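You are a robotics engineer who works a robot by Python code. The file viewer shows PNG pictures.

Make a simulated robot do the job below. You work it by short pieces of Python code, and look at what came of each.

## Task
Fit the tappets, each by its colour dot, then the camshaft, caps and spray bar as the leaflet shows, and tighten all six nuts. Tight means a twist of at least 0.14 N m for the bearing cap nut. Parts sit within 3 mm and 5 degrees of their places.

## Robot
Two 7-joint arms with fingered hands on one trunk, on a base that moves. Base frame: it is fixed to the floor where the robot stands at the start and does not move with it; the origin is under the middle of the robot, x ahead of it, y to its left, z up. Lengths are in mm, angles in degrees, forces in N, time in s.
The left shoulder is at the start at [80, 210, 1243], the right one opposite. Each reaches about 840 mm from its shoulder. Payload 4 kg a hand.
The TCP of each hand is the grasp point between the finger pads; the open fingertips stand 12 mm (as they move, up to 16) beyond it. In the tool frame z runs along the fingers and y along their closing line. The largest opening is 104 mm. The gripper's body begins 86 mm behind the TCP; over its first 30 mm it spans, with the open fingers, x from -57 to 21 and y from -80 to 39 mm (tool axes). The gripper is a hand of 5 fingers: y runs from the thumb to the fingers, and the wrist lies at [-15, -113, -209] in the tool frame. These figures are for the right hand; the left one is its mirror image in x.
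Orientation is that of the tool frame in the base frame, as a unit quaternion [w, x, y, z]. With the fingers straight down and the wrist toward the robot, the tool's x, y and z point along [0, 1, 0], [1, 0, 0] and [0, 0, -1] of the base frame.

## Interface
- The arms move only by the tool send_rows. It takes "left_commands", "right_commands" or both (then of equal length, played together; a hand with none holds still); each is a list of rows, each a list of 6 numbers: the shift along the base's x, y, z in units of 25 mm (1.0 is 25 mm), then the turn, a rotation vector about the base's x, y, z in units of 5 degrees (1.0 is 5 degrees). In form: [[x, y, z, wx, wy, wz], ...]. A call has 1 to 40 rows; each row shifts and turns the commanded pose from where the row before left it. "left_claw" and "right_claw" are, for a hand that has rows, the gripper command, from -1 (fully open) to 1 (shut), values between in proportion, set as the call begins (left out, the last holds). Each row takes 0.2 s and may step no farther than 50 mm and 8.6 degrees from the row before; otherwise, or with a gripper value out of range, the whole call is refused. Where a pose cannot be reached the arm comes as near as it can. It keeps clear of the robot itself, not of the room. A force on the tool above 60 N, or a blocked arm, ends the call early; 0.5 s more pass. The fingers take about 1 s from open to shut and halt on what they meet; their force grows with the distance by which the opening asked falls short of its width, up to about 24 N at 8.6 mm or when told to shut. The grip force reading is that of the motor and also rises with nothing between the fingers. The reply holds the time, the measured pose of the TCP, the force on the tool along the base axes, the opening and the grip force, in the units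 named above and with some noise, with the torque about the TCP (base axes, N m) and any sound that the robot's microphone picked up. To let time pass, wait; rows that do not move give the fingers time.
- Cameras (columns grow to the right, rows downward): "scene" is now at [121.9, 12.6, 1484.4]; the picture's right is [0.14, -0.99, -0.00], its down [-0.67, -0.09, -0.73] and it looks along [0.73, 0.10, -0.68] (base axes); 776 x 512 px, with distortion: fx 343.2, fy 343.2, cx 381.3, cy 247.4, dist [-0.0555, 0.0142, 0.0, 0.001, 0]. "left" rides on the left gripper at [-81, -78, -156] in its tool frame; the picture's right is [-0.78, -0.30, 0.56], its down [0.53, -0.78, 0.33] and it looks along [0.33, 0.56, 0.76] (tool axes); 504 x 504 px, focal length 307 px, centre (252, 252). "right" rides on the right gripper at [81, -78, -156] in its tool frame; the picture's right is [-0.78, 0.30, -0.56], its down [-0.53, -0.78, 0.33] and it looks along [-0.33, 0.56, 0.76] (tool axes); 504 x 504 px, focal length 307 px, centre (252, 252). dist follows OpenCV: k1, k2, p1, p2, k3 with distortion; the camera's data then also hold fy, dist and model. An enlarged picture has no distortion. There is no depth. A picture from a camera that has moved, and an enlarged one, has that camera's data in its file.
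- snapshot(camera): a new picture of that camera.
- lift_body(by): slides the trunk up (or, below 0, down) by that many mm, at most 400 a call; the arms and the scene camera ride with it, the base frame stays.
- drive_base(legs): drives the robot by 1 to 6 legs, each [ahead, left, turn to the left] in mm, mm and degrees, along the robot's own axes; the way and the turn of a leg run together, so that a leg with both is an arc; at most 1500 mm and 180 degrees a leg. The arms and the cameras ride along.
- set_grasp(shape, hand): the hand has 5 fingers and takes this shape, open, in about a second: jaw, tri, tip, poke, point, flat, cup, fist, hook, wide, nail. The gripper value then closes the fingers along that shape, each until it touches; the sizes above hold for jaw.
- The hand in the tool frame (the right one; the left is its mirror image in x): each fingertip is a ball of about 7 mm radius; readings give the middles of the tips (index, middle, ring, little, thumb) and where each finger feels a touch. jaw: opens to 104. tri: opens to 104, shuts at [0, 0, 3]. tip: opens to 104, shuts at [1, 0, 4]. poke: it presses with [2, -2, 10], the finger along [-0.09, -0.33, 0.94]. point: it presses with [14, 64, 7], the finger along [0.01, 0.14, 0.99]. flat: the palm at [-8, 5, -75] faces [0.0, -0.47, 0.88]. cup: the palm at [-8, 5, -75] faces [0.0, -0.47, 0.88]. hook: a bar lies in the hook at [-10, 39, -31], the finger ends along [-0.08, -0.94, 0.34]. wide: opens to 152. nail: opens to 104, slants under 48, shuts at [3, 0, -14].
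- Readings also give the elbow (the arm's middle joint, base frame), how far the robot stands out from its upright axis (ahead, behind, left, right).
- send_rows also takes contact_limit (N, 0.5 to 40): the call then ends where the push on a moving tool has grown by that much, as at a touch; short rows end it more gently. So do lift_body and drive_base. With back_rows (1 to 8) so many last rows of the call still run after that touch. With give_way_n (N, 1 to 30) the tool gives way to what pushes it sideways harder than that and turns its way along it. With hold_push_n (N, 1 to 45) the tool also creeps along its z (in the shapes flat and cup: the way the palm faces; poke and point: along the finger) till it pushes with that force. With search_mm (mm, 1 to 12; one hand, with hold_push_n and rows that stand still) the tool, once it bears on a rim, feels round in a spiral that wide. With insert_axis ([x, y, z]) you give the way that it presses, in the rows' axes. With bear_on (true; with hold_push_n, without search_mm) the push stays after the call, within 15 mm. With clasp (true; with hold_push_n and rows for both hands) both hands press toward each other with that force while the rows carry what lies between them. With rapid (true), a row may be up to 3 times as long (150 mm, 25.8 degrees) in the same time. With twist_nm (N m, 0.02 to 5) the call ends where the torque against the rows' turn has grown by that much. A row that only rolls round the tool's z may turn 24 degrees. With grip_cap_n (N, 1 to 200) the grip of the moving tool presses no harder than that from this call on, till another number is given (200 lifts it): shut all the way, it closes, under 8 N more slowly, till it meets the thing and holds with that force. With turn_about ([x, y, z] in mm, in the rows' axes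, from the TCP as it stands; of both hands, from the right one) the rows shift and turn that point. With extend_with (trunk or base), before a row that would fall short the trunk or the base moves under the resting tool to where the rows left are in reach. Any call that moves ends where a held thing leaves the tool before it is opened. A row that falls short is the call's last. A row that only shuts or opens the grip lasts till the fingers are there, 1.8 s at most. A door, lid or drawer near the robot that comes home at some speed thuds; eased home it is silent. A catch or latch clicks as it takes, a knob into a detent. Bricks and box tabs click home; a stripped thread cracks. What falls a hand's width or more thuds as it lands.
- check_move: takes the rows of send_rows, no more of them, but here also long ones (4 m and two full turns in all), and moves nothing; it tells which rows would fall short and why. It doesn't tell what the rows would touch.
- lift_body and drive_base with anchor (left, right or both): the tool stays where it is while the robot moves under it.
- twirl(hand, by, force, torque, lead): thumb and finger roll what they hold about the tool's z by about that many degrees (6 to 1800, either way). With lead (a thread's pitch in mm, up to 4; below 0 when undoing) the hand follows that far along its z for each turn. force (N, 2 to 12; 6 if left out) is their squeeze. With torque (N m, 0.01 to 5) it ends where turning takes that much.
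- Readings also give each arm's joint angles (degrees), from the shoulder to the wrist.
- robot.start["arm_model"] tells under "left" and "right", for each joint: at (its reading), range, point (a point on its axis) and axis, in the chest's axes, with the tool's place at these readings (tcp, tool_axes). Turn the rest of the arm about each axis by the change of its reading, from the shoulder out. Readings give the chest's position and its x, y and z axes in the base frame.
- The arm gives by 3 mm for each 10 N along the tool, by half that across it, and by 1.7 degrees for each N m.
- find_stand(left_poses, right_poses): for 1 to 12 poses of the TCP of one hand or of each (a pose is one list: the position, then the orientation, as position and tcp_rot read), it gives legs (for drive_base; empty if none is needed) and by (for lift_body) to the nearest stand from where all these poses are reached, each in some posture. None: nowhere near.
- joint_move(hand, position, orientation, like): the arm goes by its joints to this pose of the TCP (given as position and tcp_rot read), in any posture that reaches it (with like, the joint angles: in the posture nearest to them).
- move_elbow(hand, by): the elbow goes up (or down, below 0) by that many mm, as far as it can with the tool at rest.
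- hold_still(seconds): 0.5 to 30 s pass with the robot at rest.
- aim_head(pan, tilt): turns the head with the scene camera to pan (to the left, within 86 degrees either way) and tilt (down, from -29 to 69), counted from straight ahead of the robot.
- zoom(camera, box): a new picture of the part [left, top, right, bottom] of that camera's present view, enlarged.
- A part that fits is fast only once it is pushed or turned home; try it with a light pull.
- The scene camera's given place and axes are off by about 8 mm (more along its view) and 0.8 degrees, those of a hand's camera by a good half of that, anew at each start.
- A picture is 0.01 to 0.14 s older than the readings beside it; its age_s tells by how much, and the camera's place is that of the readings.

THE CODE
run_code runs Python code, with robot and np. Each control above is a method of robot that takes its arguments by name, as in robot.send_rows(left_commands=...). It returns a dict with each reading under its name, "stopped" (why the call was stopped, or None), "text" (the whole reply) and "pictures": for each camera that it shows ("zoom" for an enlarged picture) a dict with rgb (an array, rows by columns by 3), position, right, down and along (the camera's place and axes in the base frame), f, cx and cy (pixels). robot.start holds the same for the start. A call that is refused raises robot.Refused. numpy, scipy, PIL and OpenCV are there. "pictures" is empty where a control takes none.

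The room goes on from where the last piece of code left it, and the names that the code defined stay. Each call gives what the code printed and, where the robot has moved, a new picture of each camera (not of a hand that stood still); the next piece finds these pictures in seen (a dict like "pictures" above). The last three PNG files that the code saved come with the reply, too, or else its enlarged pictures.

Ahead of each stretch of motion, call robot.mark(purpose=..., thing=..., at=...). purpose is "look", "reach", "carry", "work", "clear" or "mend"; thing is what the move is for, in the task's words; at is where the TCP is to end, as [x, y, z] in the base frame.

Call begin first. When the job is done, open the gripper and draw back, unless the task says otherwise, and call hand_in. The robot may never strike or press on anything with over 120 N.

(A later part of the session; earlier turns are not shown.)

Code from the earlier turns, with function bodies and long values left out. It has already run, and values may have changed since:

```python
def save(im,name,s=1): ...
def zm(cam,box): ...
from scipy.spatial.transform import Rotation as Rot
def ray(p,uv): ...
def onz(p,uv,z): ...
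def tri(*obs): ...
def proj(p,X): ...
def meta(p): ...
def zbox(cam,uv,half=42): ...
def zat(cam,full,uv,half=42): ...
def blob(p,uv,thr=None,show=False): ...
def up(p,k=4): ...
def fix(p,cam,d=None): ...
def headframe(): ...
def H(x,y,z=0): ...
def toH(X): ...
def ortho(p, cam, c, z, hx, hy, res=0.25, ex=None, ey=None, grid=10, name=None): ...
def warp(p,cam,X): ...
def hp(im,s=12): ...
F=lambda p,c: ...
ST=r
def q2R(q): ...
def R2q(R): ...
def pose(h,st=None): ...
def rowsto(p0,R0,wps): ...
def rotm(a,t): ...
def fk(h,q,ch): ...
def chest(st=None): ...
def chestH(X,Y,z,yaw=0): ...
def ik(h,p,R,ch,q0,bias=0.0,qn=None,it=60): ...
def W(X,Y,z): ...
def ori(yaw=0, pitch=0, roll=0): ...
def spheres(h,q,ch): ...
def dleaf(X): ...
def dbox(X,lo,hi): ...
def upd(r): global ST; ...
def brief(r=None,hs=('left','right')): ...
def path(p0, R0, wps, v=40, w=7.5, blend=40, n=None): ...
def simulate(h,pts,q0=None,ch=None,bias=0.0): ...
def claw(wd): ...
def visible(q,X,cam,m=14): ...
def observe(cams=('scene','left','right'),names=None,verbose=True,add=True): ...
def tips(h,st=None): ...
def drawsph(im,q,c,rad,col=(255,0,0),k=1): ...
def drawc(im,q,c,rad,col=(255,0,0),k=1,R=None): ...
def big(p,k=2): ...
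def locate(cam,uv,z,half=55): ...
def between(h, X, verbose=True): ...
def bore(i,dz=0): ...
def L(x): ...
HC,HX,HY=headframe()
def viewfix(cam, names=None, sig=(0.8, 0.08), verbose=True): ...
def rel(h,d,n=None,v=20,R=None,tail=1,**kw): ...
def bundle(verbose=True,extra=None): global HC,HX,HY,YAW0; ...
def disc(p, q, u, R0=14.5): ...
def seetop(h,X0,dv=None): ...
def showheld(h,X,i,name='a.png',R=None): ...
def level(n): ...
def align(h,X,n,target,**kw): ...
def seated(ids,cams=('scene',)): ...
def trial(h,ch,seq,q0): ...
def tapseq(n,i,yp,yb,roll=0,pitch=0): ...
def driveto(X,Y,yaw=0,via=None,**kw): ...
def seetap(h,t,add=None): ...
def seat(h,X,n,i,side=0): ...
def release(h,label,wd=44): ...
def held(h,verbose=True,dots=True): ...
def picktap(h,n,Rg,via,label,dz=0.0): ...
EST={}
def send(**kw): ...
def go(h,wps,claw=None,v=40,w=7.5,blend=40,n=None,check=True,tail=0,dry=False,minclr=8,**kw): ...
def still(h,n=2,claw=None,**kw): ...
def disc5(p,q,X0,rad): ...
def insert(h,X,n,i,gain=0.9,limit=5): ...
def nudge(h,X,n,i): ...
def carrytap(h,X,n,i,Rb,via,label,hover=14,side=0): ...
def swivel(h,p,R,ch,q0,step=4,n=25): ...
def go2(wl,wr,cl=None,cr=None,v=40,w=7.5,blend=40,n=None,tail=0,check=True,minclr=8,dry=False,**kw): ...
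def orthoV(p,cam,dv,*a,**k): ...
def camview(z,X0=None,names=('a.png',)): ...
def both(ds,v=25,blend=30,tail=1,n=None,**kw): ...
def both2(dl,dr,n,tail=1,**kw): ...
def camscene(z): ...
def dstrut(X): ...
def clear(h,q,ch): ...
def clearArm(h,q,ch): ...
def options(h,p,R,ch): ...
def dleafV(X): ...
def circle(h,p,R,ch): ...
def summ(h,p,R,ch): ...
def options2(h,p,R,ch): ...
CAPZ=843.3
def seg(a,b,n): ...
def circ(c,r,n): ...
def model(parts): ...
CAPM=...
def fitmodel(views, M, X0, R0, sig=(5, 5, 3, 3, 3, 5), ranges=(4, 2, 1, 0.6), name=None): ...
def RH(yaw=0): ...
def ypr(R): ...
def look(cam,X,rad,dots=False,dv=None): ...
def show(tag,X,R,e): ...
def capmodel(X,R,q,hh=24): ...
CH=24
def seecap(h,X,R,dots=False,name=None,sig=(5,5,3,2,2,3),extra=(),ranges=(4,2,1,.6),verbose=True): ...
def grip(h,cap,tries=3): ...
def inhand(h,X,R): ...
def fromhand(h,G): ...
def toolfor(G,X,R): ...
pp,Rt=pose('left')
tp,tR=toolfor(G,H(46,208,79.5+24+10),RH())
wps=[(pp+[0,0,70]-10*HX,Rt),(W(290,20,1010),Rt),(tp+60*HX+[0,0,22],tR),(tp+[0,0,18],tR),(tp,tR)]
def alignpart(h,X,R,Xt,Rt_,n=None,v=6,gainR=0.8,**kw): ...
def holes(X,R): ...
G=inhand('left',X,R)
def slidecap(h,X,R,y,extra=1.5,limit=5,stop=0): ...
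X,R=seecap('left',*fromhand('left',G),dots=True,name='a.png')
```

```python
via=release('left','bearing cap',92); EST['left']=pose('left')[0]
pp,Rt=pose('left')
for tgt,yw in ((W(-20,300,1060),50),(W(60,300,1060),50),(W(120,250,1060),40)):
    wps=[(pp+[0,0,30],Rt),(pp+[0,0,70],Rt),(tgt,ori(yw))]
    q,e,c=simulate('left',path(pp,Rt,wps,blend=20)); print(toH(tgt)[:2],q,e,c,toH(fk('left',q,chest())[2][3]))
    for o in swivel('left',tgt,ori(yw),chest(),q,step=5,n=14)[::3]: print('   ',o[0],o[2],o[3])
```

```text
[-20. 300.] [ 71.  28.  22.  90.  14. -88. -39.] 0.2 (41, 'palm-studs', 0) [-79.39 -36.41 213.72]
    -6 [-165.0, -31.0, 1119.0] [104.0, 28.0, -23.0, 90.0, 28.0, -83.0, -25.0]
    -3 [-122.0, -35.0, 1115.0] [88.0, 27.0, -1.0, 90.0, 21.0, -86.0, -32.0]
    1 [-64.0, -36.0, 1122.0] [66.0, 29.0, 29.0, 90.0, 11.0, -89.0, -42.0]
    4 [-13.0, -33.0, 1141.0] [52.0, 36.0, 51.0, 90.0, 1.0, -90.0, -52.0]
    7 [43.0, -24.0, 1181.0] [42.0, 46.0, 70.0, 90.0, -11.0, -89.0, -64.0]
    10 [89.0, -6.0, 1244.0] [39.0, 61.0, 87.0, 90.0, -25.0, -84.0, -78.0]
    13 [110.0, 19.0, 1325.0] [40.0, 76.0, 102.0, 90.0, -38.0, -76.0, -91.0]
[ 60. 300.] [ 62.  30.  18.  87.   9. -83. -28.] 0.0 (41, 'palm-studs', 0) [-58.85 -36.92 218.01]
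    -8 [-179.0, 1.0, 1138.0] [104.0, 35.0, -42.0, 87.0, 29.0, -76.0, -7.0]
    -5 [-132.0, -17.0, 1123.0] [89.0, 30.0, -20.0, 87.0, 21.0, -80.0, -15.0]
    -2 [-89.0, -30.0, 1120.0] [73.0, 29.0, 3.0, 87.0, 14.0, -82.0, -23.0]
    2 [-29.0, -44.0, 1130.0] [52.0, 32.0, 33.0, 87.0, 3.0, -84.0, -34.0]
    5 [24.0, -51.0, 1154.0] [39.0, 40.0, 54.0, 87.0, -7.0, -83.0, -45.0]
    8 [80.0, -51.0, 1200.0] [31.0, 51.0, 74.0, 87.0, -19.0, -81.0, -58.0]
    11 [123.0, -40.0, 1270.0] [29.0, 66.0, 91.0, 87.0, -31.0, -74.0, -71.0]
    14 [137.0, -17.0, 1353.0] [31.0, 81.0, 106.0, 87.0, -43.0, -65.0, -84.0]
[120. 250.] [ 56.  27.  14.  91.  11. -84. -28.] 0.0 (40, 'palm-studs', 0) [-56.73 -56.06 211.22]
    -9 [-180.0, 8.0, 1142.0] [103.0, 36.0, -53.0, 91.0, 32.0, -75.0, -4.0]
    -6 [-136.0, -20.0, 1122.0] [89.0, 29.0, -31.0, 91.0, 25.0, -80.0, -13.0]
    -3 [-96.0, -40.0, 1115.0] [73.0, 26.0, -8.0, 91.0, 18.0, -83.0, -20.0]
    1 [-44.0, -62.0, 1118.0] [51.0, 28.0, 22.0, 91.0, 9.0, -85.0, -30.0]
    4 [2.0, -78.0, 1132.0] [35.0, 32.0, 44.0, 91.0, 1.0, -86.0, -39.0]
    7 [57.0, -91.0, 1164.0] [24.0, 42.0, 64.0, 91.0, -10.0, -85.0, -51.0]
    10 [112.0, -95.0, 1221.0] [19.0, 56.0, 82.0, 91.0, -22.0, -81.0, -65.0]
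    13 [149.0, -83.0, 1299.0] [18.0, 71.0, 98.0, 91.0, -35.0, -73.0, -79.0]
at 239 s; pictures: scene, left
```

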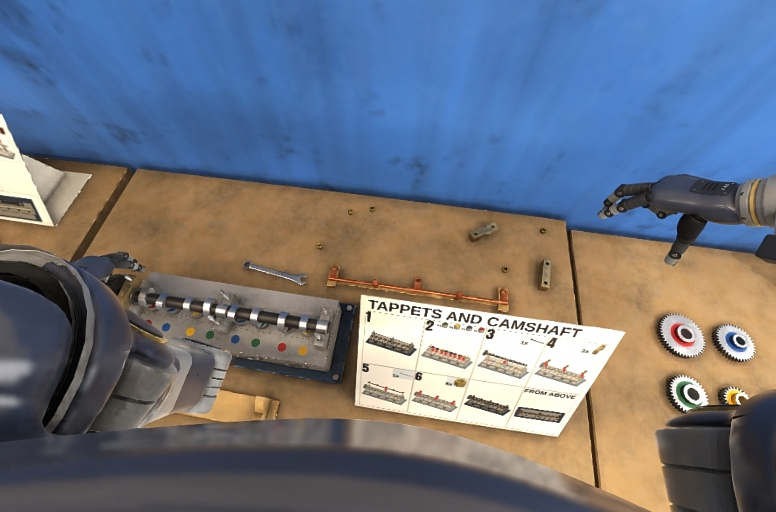

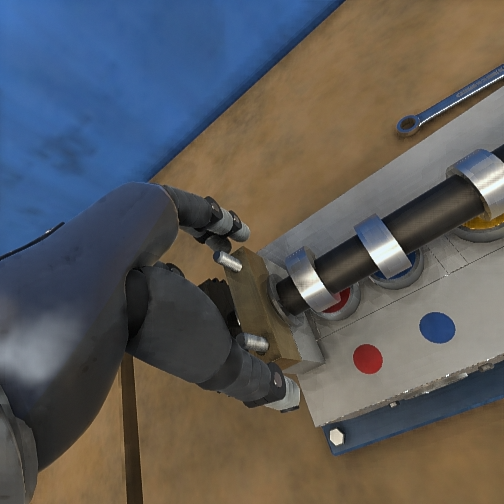

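```python
def elbowH(h,q,ch=None): e=fk(h,q,ch or chest())[2][3]; return np.append(toH(e)[:2],e[2]).round()
def gap(ql,qr,ch=None):
    ch=ch or chest(); A=spheres('left',ql,ch); B=spheres('right',qr,ch)
    return min((round(np.linalg.norm(a[0]-b[0])-a[1]-b[1]),a[2],b[2]) for a in A for b in B)
pp,Rt=pose('left'); PARK={}
for tgt,yw in ((W(-190,250,1060),60),(W(-240,230,1060),80)):
    wps=[(pp+[0,0,30],Rt),(pp+[0,0,70],Rt),(tgt,ori(yw))]
    q,e,c=simulate('left',path(pp,Rt,wps,blend=20)); print(toH(tgt)[:2],q,e,c,elbowH('left',q)); PARK[yw]=q
C2=(W(281.3,-702,CAPZ),RH(-9)); C3=(W(382.8,-547.5,CAPZ),RH(-56.4))
def chain(h,seq,q0,ch=None,other=None):
    ch=ch or chest(); q=np.array(q0,float); p,R,_,_=fk(h,q,ch); R=Rot.from_matrix(R)
    for nm,wps in seq:
        q,e,wc=simulate(h,path(p,R,wps),q,ch); p,R=wps[-1]
        print(nm,q.astype(int).tolist(),e,wc,'arm',round(clearArm(h,q,ch)),elbowH(h,q,ch),'' if other is None else (gap(other,q,ch) if h=='right' else gap(q,other,ch)))
    return q
seqA=[('C2',[(C2[0]+[0,0,110],ori(81)),(C2[0],ori(81))]),('hov',[(C2[0]+[0,0,100],ori(81)),(W(270,-560,1030),ori(85)),(W(220,-200,1040),ori(90)),(W(46,0,1035),ori(90))]),('tM',[(W(46,0,965),ori(90))]),
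('C3',[(W(46,0,1035),ori(90)),(W(230,-200,1040),ori(50)),(W(350,-500,1020),ori(-30)),(C3[0]+[0,0,90],ori(-56)),(C3[0],ori(-56))]),('hov',[(C3[0]+[0,0,100],ori(-56)),(W(300,-350,1050),ori(-30)),(W(180,-190,1050),ori(-10)),(W(46,-208,1035),ori(0))]),('tR',[(W(46,-208,961),ori(0))])]
chain('right',seqA,ST['right_joint angles'],other=PARK[80]);
```

```text
[-190.  250.] [ 88.  23.  32.  99.  19. -98. -53.] 0.0 (40, 'palm-studs', 0) [-113.  -50. 1110.]
[-240.  230.] [ 89.  19.  36. 105.  14. -93. -41.] 0.0 (41, 'palm-studs', 0) [-114.  -69. 1103.]
C2 [40, 53, -85, 17, 112, -71, -120] 0.1 (52, 'fore-leaflet', 9) arm 49 [  34. -742. 1210.] (310, 'upper', 'upper')
hov [-40, 72, -91, 53, 73, -41, 6] 0.1 (65, 'fore-leaflet', 0) arm 137 [ 100. -406. 1300.] (3, 'upper', 'cam')
tM [-44, 65, -92, 43, 74, -34, -1] 0.0 (25, 'palm-studs', 3) arm 83 [  78. -399. 1266.] (-8, 'elbow', 'cam')
C3 [5, 52, -91, 31, 27, -64, 110] 0.1 (42, 'cam-wall', 24) arm 40 [  99. -615. 1208.] (310, 'upper', 'upper')
hov [-28, 60, -94, 93, 28, -107, 118] 0.1 (16, 'fing-leaflet', 18) arm 96 [ 107. -469. 1243.] (11, 'upper', 'cam')
tR [-29, 54, -100, 84, 23, -97, 121] 0.0 (17, 'fing-leaflet', 0) arm 67 [  91. -472. 1219.] (11, 'elbow', 'cam')
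at 239 s; pictures: none, as the robot has not moved
```

```python
pp,Rt=pose('left'); tgt=W(-90,290,1060); Rp=ori(55)
q0,_=ik('left',tgt,Rp,chest(),[100,28,-15,90,25,-85,-25])
o=[x for x in swivel('left',tgt,Rp,chest(),q0,step=2,n=20) if x[3][0]<=104]; qpark=max(o,key=lambda x:x[3][0])[3]; print(qpark,elbowH('left',qpark))
chain('right',seqA[:3],ST['right_joint angles'],other=qpark);
go('left',[(pp+[0,0,30],Rt),(pp+[0,0,95],Rt)],minclr=3)
upd(robot.joint_move(hand='left',position=L(tgt),orientation=L(R2q(Rp)),like=L(qpark))); EST.pop('left',None)
robot.mark(purpose='reach',thing='bearing cap',at=L(C2[0]))
X,R,e=fitmodel([look('right',C2[0],50),look('scene',C2[0],50)],CAPM,*C2,sig=(5,5,1,.3,.3,4)); show('C2',X,R,e); C2=(X,R)
Rg=ori(ypr(R)[0]+90)
go('right',[(X+[0,0,130],Rg),(X+[0,0,35],Rg)],claw=claw(38),tail=1); brief()
X,R=seecap('right',X,R,name='a.png')
```

```text
[104.0, 24.0, -9.0, 94.0, 26.0, -88.0, -33.0] [-155.  -51. 1110.]
C2 [40, 53, -85, 17, 112, -71, -120] 0.1 (52, 'fore-leaflet', 9) arm 49 [  34. -742. 1210.] (310, 'upper', 'upper')
hov [-40, 72, -91, 53, 73, -41, 6] 0.1 (65, 'fore-leaflet', 0) arm 137 [ 100. -406. 1300.] (28, 'upper', 'cam')
tM [-44, 65, -92, 43, 74, -34, -1] 0.0 (25, 'palm-studs', 3) arm 83 [  78. -399. 1266.] (35, 'elbow', 'cam')
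C2 [ 280.91 -702.26  843.24] ypr [-9.02  0.26 -0.54] (0.063, 309, 352)
t=247.0 stop=None
left H(-89.0,290.5,1059.3) ypr(55.1,-0.3,0.0) F[-0.2, 0.0, 1.0] T[-0.02, 0.01, 0.01] w=93.3 g=0.0 elb(-139,-45,1110) q[97, 24, 0, 94, 23, -89, -36] clr(132, 'elbow-studs')
right H(281.7,-704.0,875.5) ypr(81.0,0.3,0.3) F[-0.6, 0.9, 0.4] T[0.01, 0.0, 0.03] w=39.3 g=0.0 elb(13,-766,1219) q[48, 55, -85, 29, 107, -72, -112] clr(70, 'fore-leaflet')
chest H(-210,-359,1394)
{"right joints allow a turn about the tool's z of": [60.0, -20.0]}
cap [ 279.95 -702.6   845.  ] ypr [-8.79 -0.24  0.26] (0.066, 174, 238)
   in tool [ 1.79  0.95 30.52]
at 247 s; pictures: scene, right, left, a.png
```

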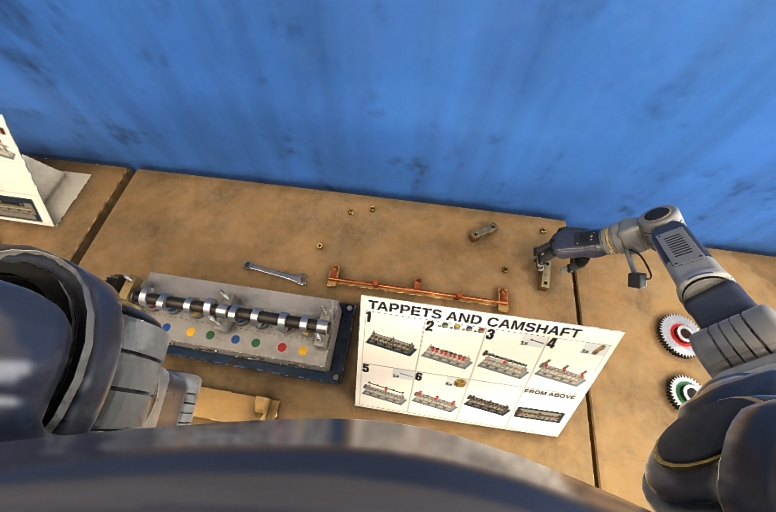

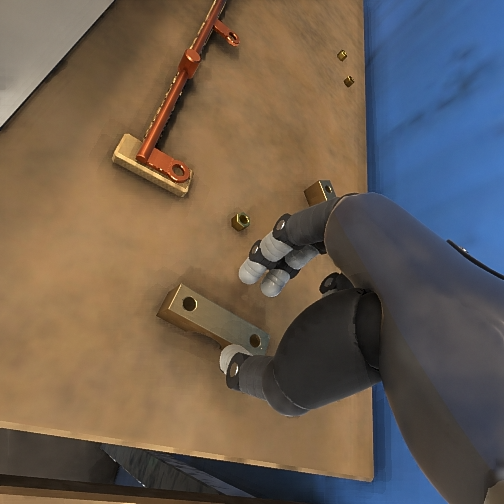

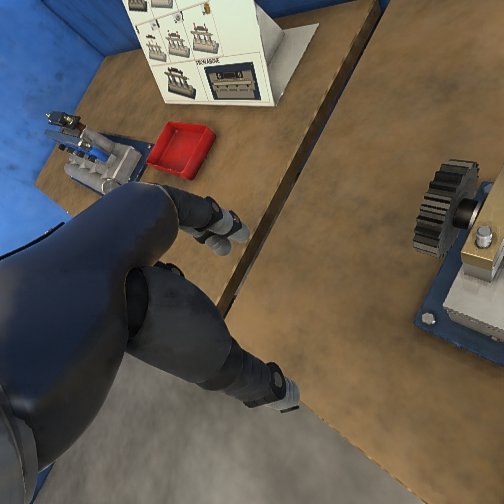

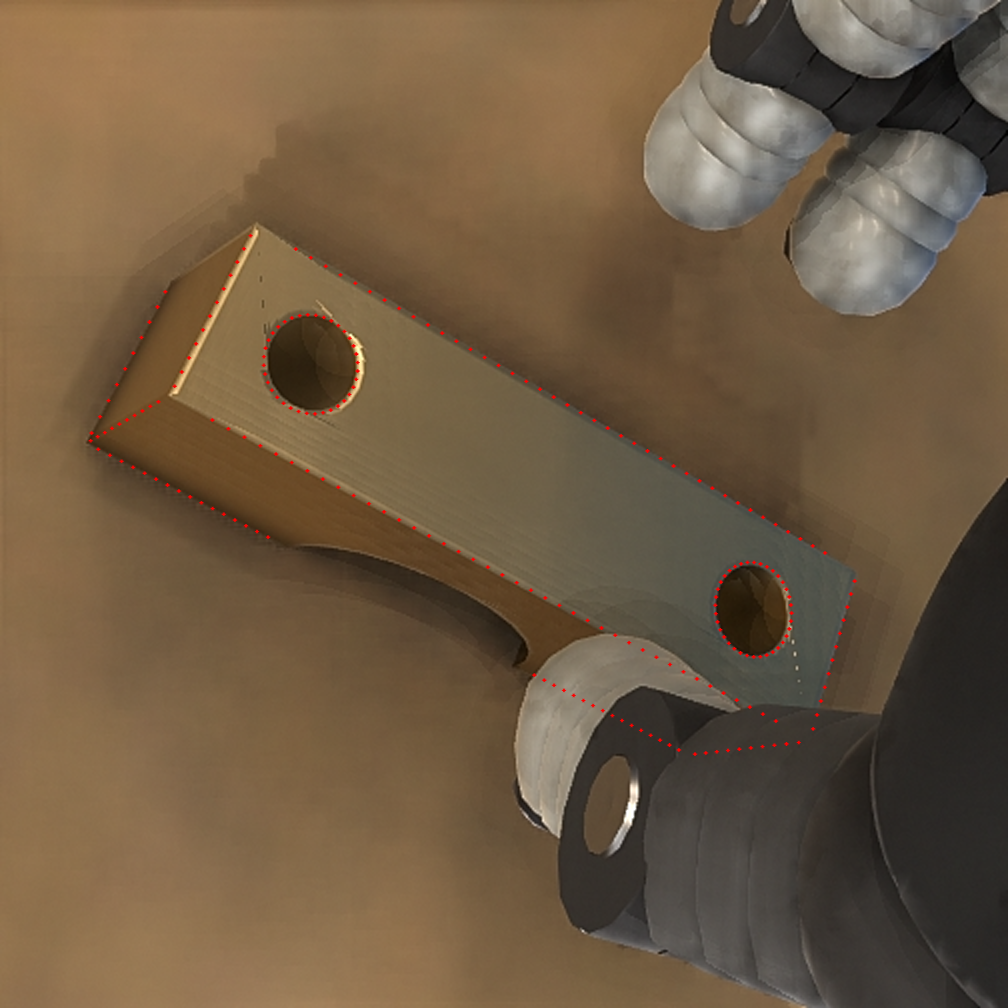

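```python
tg=X.copy(); tg[:2]=(X[:2]+C2[0][:2])/2; tg[2]=CAPZ-1.0
go('right',[(tg+Rg.apply([0,0.7,0]),Rg)],v=14,tail=1); brief(hs=['right'])
X,R=seecap('right',X,R,sig=(5,5,2,1,1,3)); d=inhand('right',X,R)[0]
if abs(d[0])<5 and abs(d[1])<4 and -4<d[2]<1:
    grip('right',14); X,R=seecap('right',X,R,name='a.png'); G=inhand('right',X,R)
```

```text
t=248.1 stop=None
right H(280.5,-701.0,844.2) ypr(81.0,-0.1,-0.4) F[-0.9, 0.6, -0.5] T[0.01, 0.0, 0.0] w=39.3 g=0.0 elb(28,-746,1205) q[42, 53, -82, 19, 108, -70, -119] clr(49, 'fore-leaflet')
chest H(-210,-359,1394)
{"right joints allow a turn about the tool's z of": [60.0, -10.0]}
cap [ 280.64 -703.88  843.84] ypr [-9.02 -0.4   1.64] (0.052, 152, 238)
   in tool [-0.56 -2.86  0.37]
grip 14.5 12.8 [[8.6, 5.6, 3.8], [-8.9, 5.7, 4.0], None, None, [0.7, -12.7, 2.8]]
cap [ 280.92 -704.97  842.19] ypr [-7.42 -0.19  1.42] (0.057, 139, 238)
   in tool [-1.06 -3.67  2.42]
at 250 s; pictures: scene, right, a.png
```

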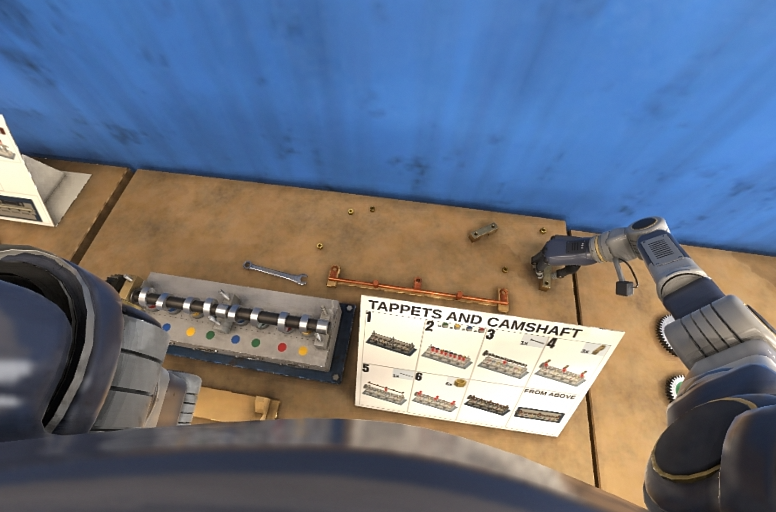

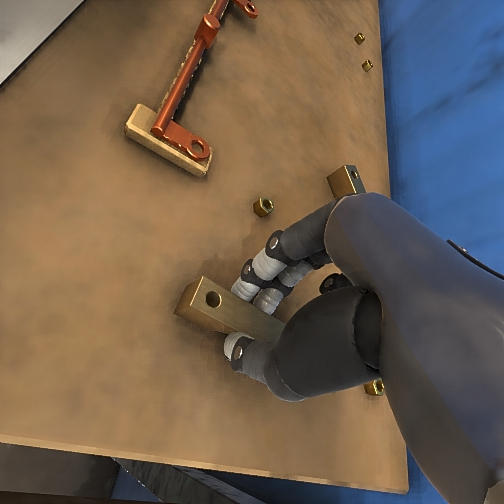

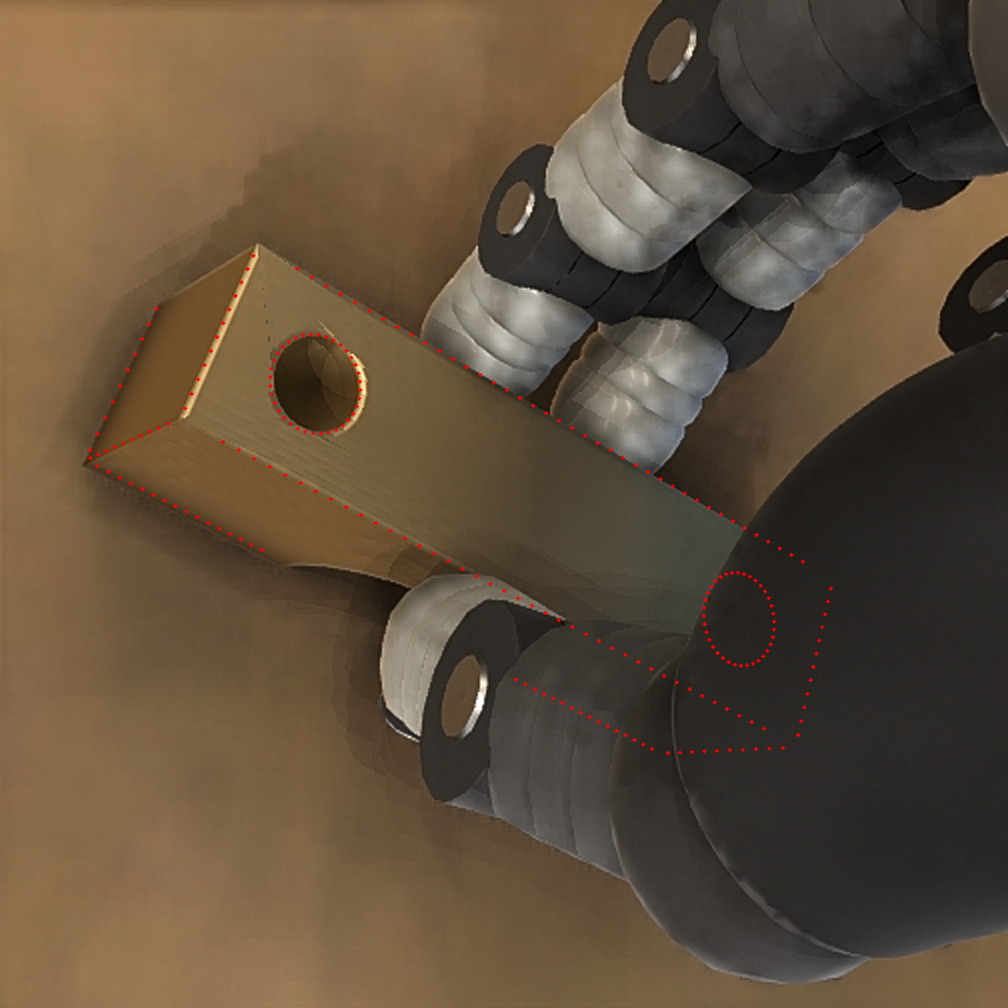

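```python
robot.mark(purpose='carry',thing='bearing cap',at=L(H(46,0,68)))
pp,Rt=pose('right'); Xc=X.copy(); Xc[2]=CAPZ; G=inhand('right',Xc,RH(-7.6)); tp,tR=toolfor(G,H(46,0,79.5+24+12),RH())
wps=[(pp+[0,0,90],Rt),(W(275,-570,1010),Rt),(W(220,-200,1035),tR),(tp+50*HX-30*HY+[0,0,20],tR),(tp+[0,0,16],tR),(tp,tR)]
go('right',wps,blend=25,tail=1,v=36); brief(); print(gap(ST['left_joint angles'],ST['right_joint angles']))
X,R=seecap('right',*fromhand('right',G),dots=True,name='a.png',extra=['scene']); print(look.nd)
```

```text
t=255.4 stop=None
left H(-89.9,291.7,1059.4) ypr(55.1,-0.3,0.0) F[0.5, 0.0, -0.2] T[0.05, 0.01, 0.01] w=93.3 g=0.1 elb(-139,-45,1110) q[97, 24, 0, 94, 23, -89, -36] clr(132, 'elbow-studs')
right H(45.0,3.7,1021.3) ypr(88.1,-0.3,-0.1) F[-0.3, -0.1, -0.4] T[0.0, 0.0, 0.03] w=12.3 g=13.5 elb(93,-403,1291) q[-41, 70, -90, 52, 69, -41, 8] clr(80, 'palm-studs')
chest H(-210,-358,1393)
{'right_touch': [[7.4, 5.8, 3.5], [-10.2, 6.5, 3.7], None, None, [0.3, -12.1, 3.1]], "right joints allow a turn about the tool's z of": [70.0, -50.0]}
(16, 'upper', 'cam')
cap [  46.93    1.46 1020.12] ypr [ 0.06 -0.54 -1.1 ] (0.087, 299, 476)
   in tool [-1.97 -2.18  1.2 ]
5
at 255 s; pictures: scene, right, a.png
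```

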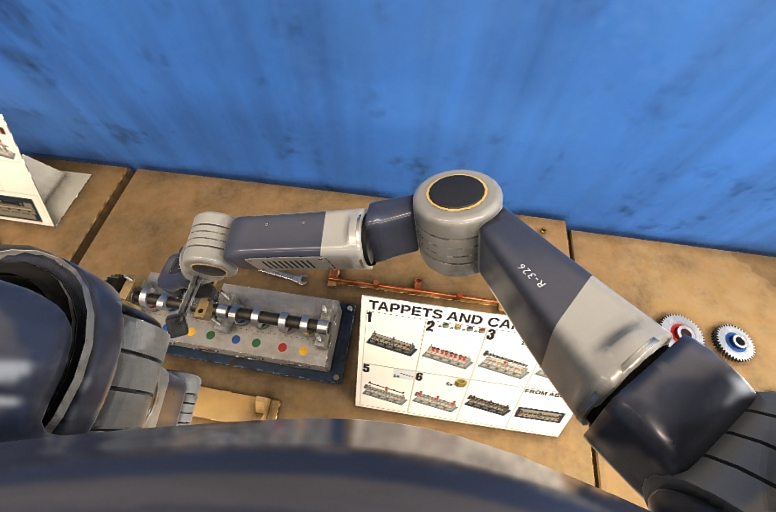

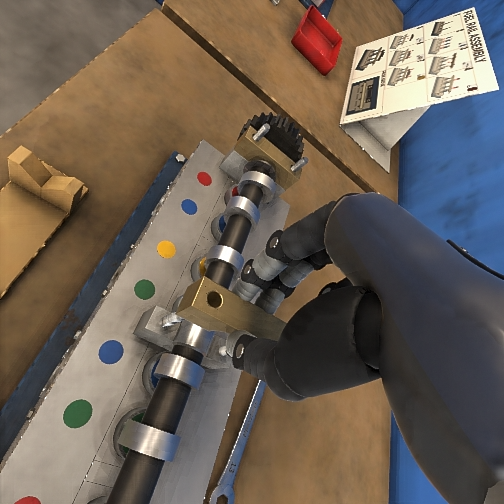

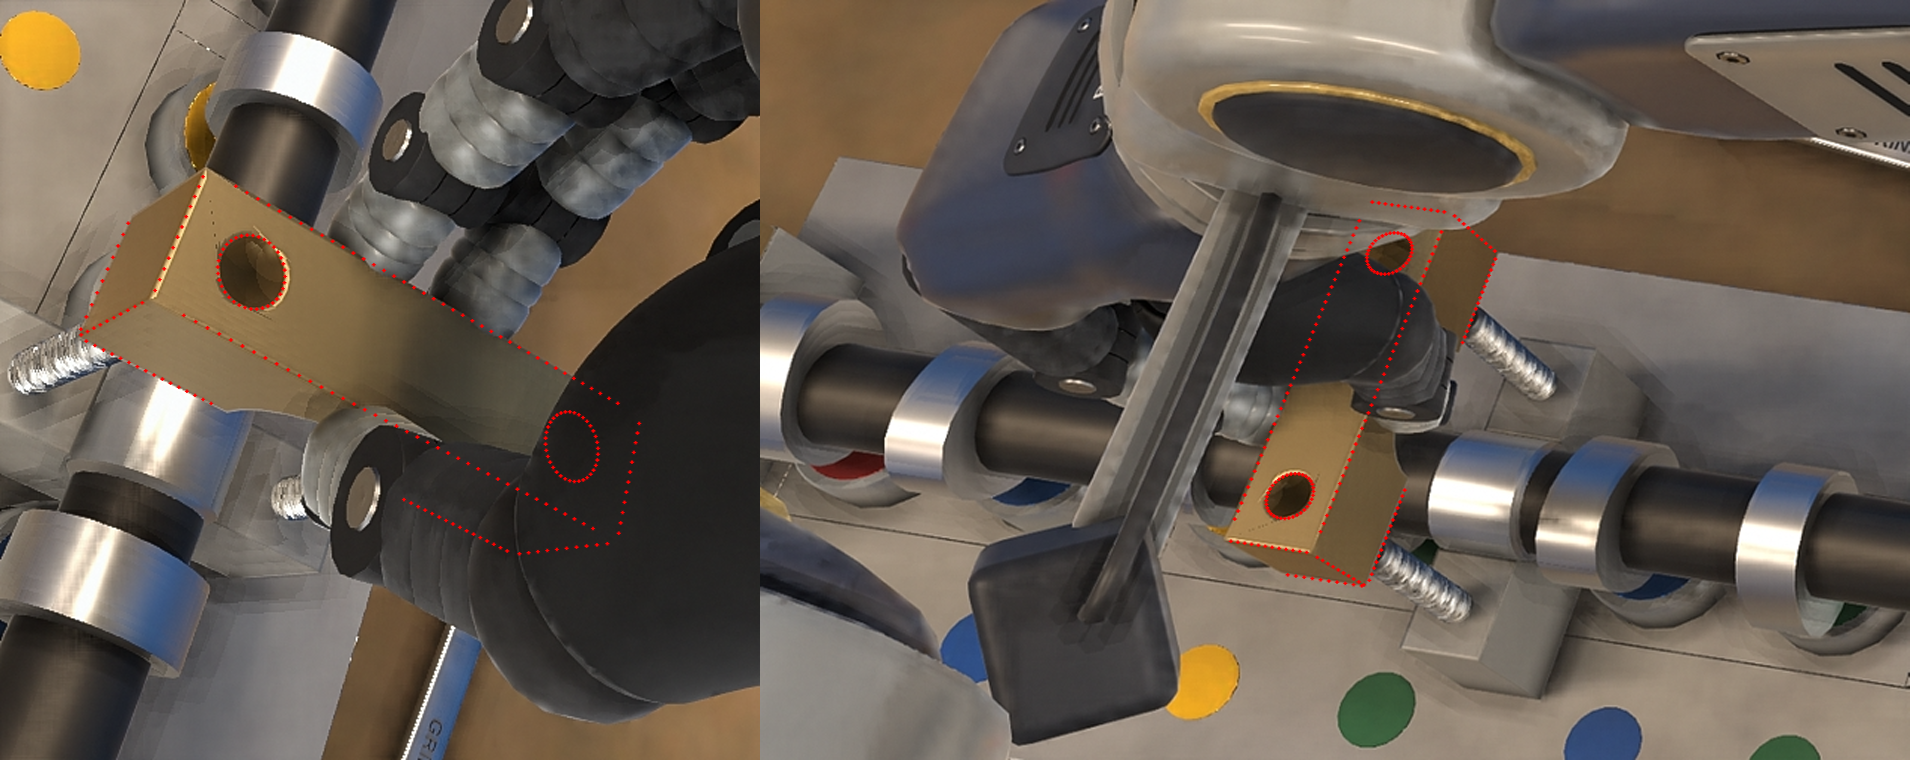

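```python
G=inhand('right',X,R)
alignpart('right',X,R,H(46,0.3,79.5+24+3),RH(),contact_limit=3)
X,R=seecap('right',*fromhand('right',G),dots=True,ranges=(3,1.5,1,.6),extra=['scene']); print(holes(X,R),look.nd); G=inhand('right',X,R)
```

```text
cap [  46.75    2.   1012.6 ] ypr [ 1.57 -0.14 -0.65] (0.077, 299, 476)
   in tool [-2.94 -2.6   0.78]
[array([19.83,  0.99, 83.53]), array([73.81,  2.47, 83.66])] 5
at 256 s; pictures: scene, right, 1017_zoom.png, 1018_zoom.png, 1020_zoom.png
```

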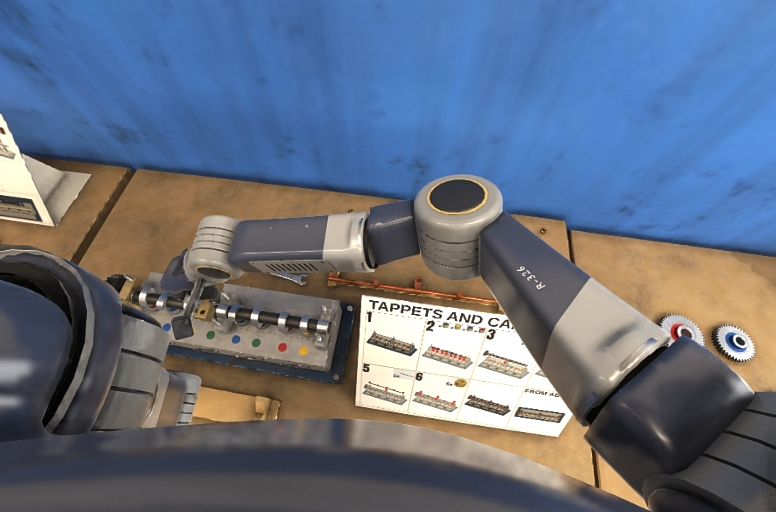

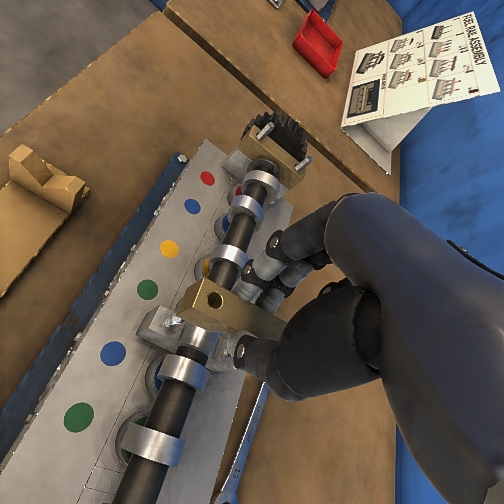

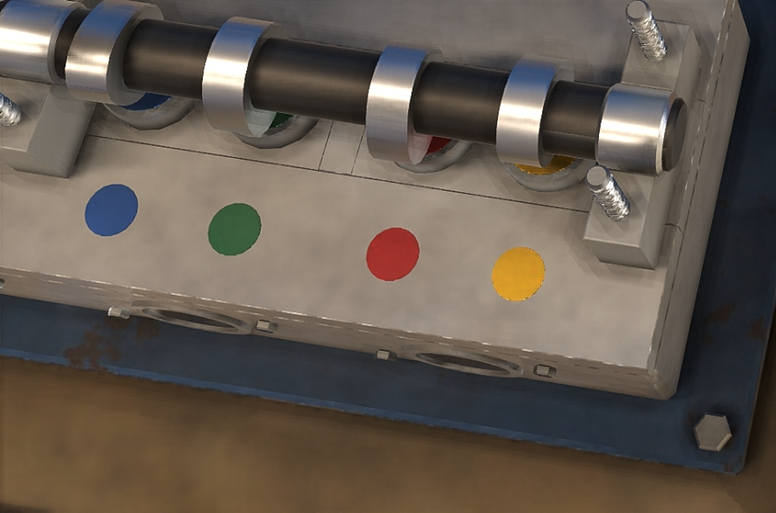

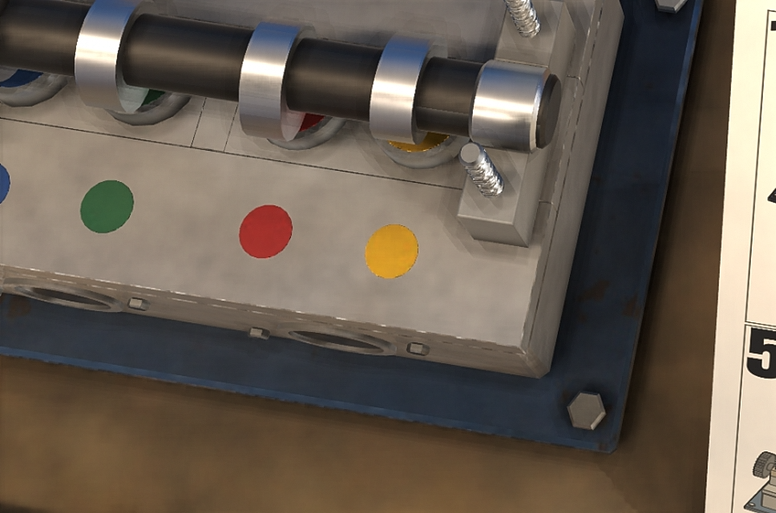

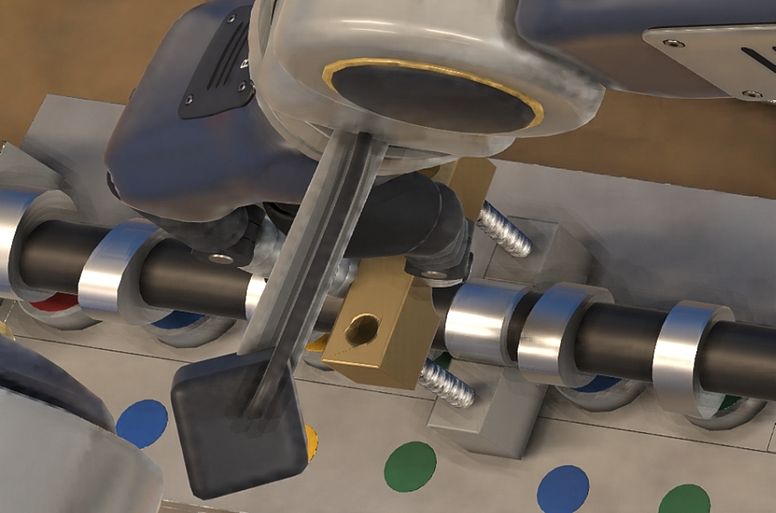

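```python
vs=[look('right',X-[0,0,8],52,True),look('scene',X,52,True)]
for y0 in (-1,0.5,2):
    Xa,Ra,e=fitmodel(vs,capmodel(X,R,vs[0][1],CH),X,RH(y0),sig=(5,5,3,2,2,3),ranges=(3,1.5,1,.6,.6),name='a.png'); show(y0,Xa,Ra,e)
Xa,Ra,e=fitmodel(vs[:1],capmodel(X,R,vs[0][1],CH),X,RH(0.5),sig=(5,5,3,2,2,3),ranges=(3,1.5,1,.6,.6)); show('hand only',Xa,Ra,e)
brief(hs=['right']); print(ST['right_fingertips'])
```

```text
-1 [  46.58    1.71 1013.2 ] ypr [ 1.52 -0.32 -0.72] (0.062, 293, 476)
0.5 [  46.57    1.65 1013.28] ypr [ 1.51 -0.31 -0.66] (0.063, 298, 476)
2 [  46.57    1.67 1013.26] ypr [ 1.52 -0.32 -0.69] (0.062, 296, 476)
hand only [  46.97    2.41 1011.86] ypr [ 1.95  0.08 -1.09] (0.088, 133, 238)
t=256.4 stop=None
right H(43.9,4.7,1013.4) ypr(88.6,0.6,0.0) F[-0.6, 0.3, -0.6] T[0.01, 0.01, 0.01] w=12.1 g=13.7 elb(94,-406,1283) q[-41, 69, -90, 51, 69, -40, 8] clr(72, 'palm-studs')
chest H(-211,-358,1393)
{'right_touch': [[8.2, 6.1, 4.4], [-10.5, 7.3, 4.0], None, None, [-0.9, -12.2, 3.2]], "right joints allow a turn about the tool's z of": [70.0, -50.0]}
[[8.4, 10.9, 3.9], [-9.8, 11.6, 4.1], [-24.9, -5.1, -64.8], [-37.0, -5.5, -70.3], [-0.9, -16.8, 3.4]]
at 256 s; pictures: a.png
```

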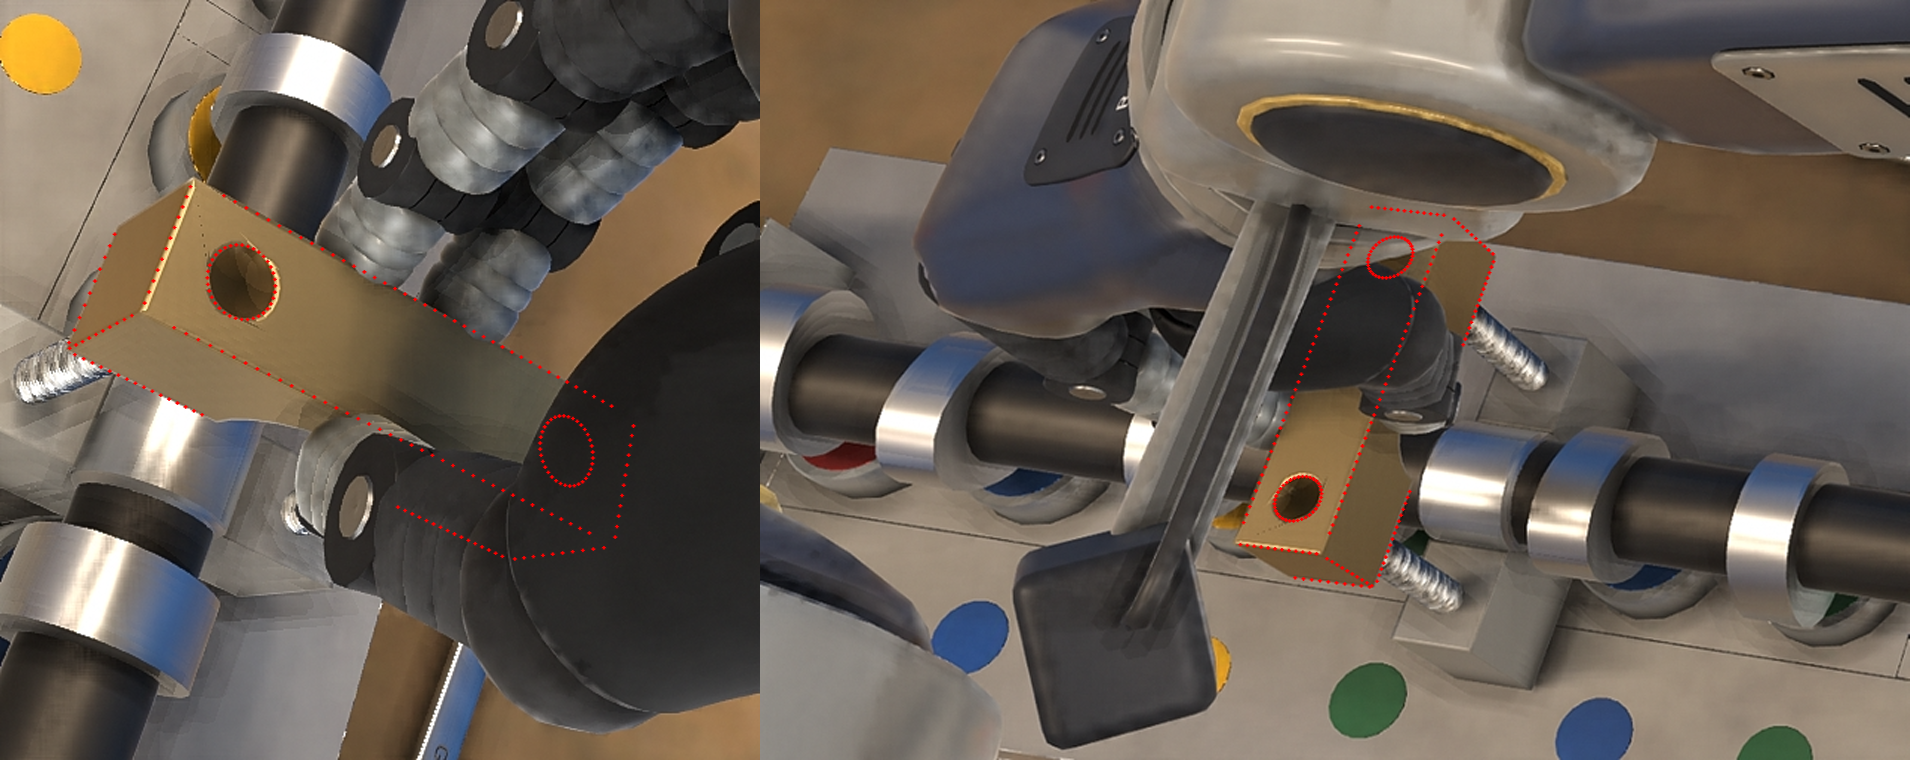

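```python
X,R,e=fitmodel(vs,capmodel(X,R,vs[0][1],CH),X,RH(1.5),sig=(5,5,3,2,2,3),ranges=(1.5,1,.6,.6)); G=inhand('right',X,R)
alignpart('right',X,R,H(46,0.1,79.5+24+2),RH(),gainR=0.9,n=1,contact_limit=3)
X,R=seecap('right',*fromhand('right',G),dots=True,ranges=(3,1.5,1,.6,.6),extra=['scene']); hs=holes(X,R); print(hs); G=inhand('right',X,R)
err=[np.hypot(hs[0][0]-19,hs[0][1]),np.hypot(hs[1][0]-73,hs[1][1])]
if max(err)<2.0 and abs(ypr(R)[0])<1.2:
    slidecap('right',X,R,0,extra=0,stop=9)
    X,R=seecap('right',*fromhand('right',G),dots=True,name='a.png',extra=['scene']); print(holes(X,R))
```

```text
cap [  46.11    1.76 1010.  ] ypr [-0.3   0.46 -1.39] (0.085, 300, 476)
   in tool [-2.45 -1.4   1.24]
[array([18.92,  1.31, 81.22]), array([72.92,  1.03, 80.79])]
t=259.9 stop=None
right H(43.9,2.0,975.8) ypr(87.2,1.1,0.7) F[1.3, -0.5, -0.5] T[-0.04, 0.0, -0.02] w=11.5 g=14.0 elb(83,-407,1262) q[-42, 64, -90, 47, 67, -35, 7] clr(34, 'palm-studs')
chest H(-210,-358,1393)
{'right_touch': [[8.2, 7.1, 4.2], [-9.8, 7.6, 4.0], None, None, [0.3, -11.4, 3.2]], "right joints allow a turn about the tool's z of": [60.0, 0.0]}
cap [ 45.4    0.54 973.51] ypr [-0.16  0.64 -0.21] (0.112, 240, 476)
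   in tool [-1.58 -1.38  2.24]
[array([18.13,  0.53, 44.81]), array([72.13,  0.38, 44.21])]
at 260 s; pictures: scene, right, a.png
```

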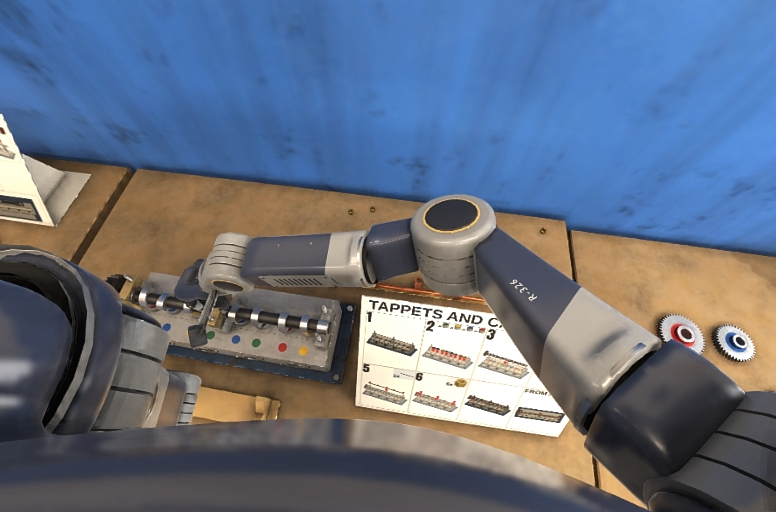

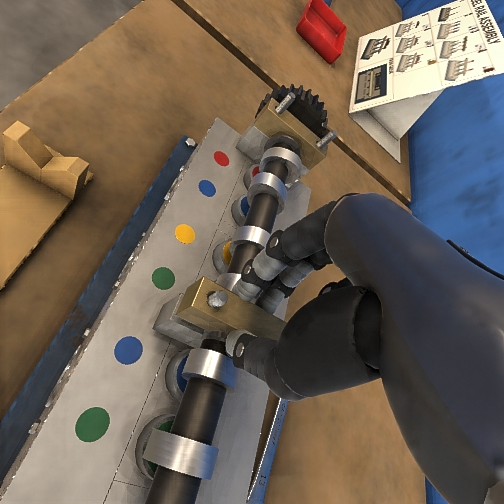

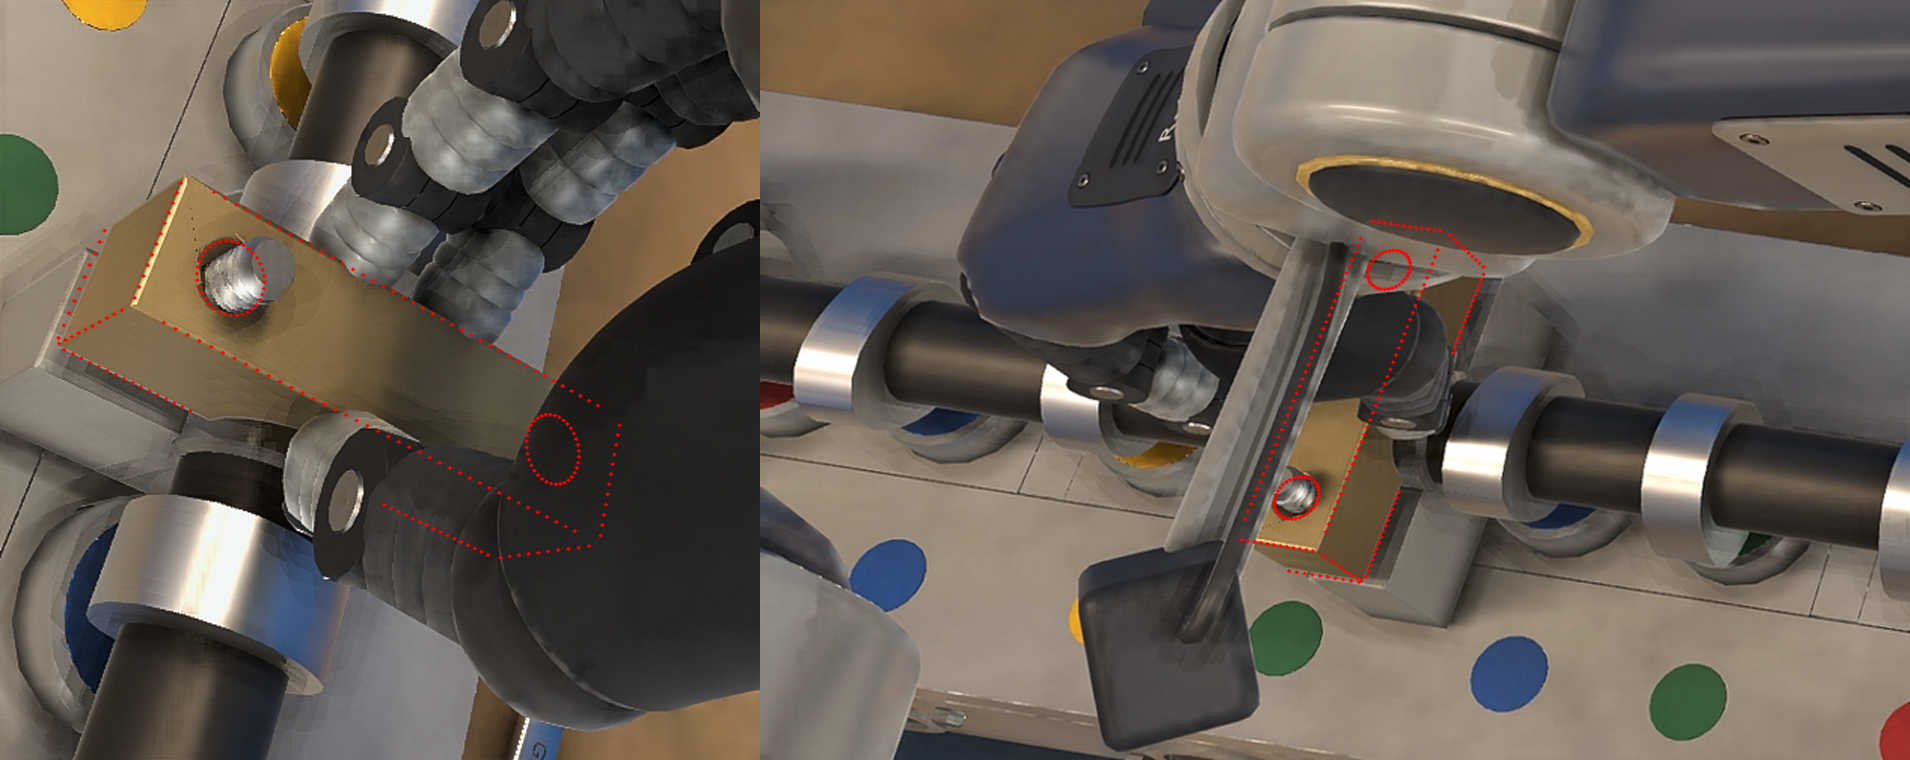

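```python
via=release('right','bearing cap',25); EST['right']=pose('right')[0]
X,R=seecap('right',H(46,0,60),RH(),dots=True,name='a.png',extra=['scene'],sig=(1,1,3,1,1,1),ranges=(2,1,.6)); print(holes(X,R))
```

```text
cap [ 46.17  -0.02 965.08] ypr [ 0.19 -0.44  0.02] (0.093, 289, 476)
   in tool [-2.58 -1.98 11.15]
[array([19.35, -0.11, 35.87]), array([73.35,  0.07, 36.28])]
at 261 s; pictures: scene, right, a.png
```

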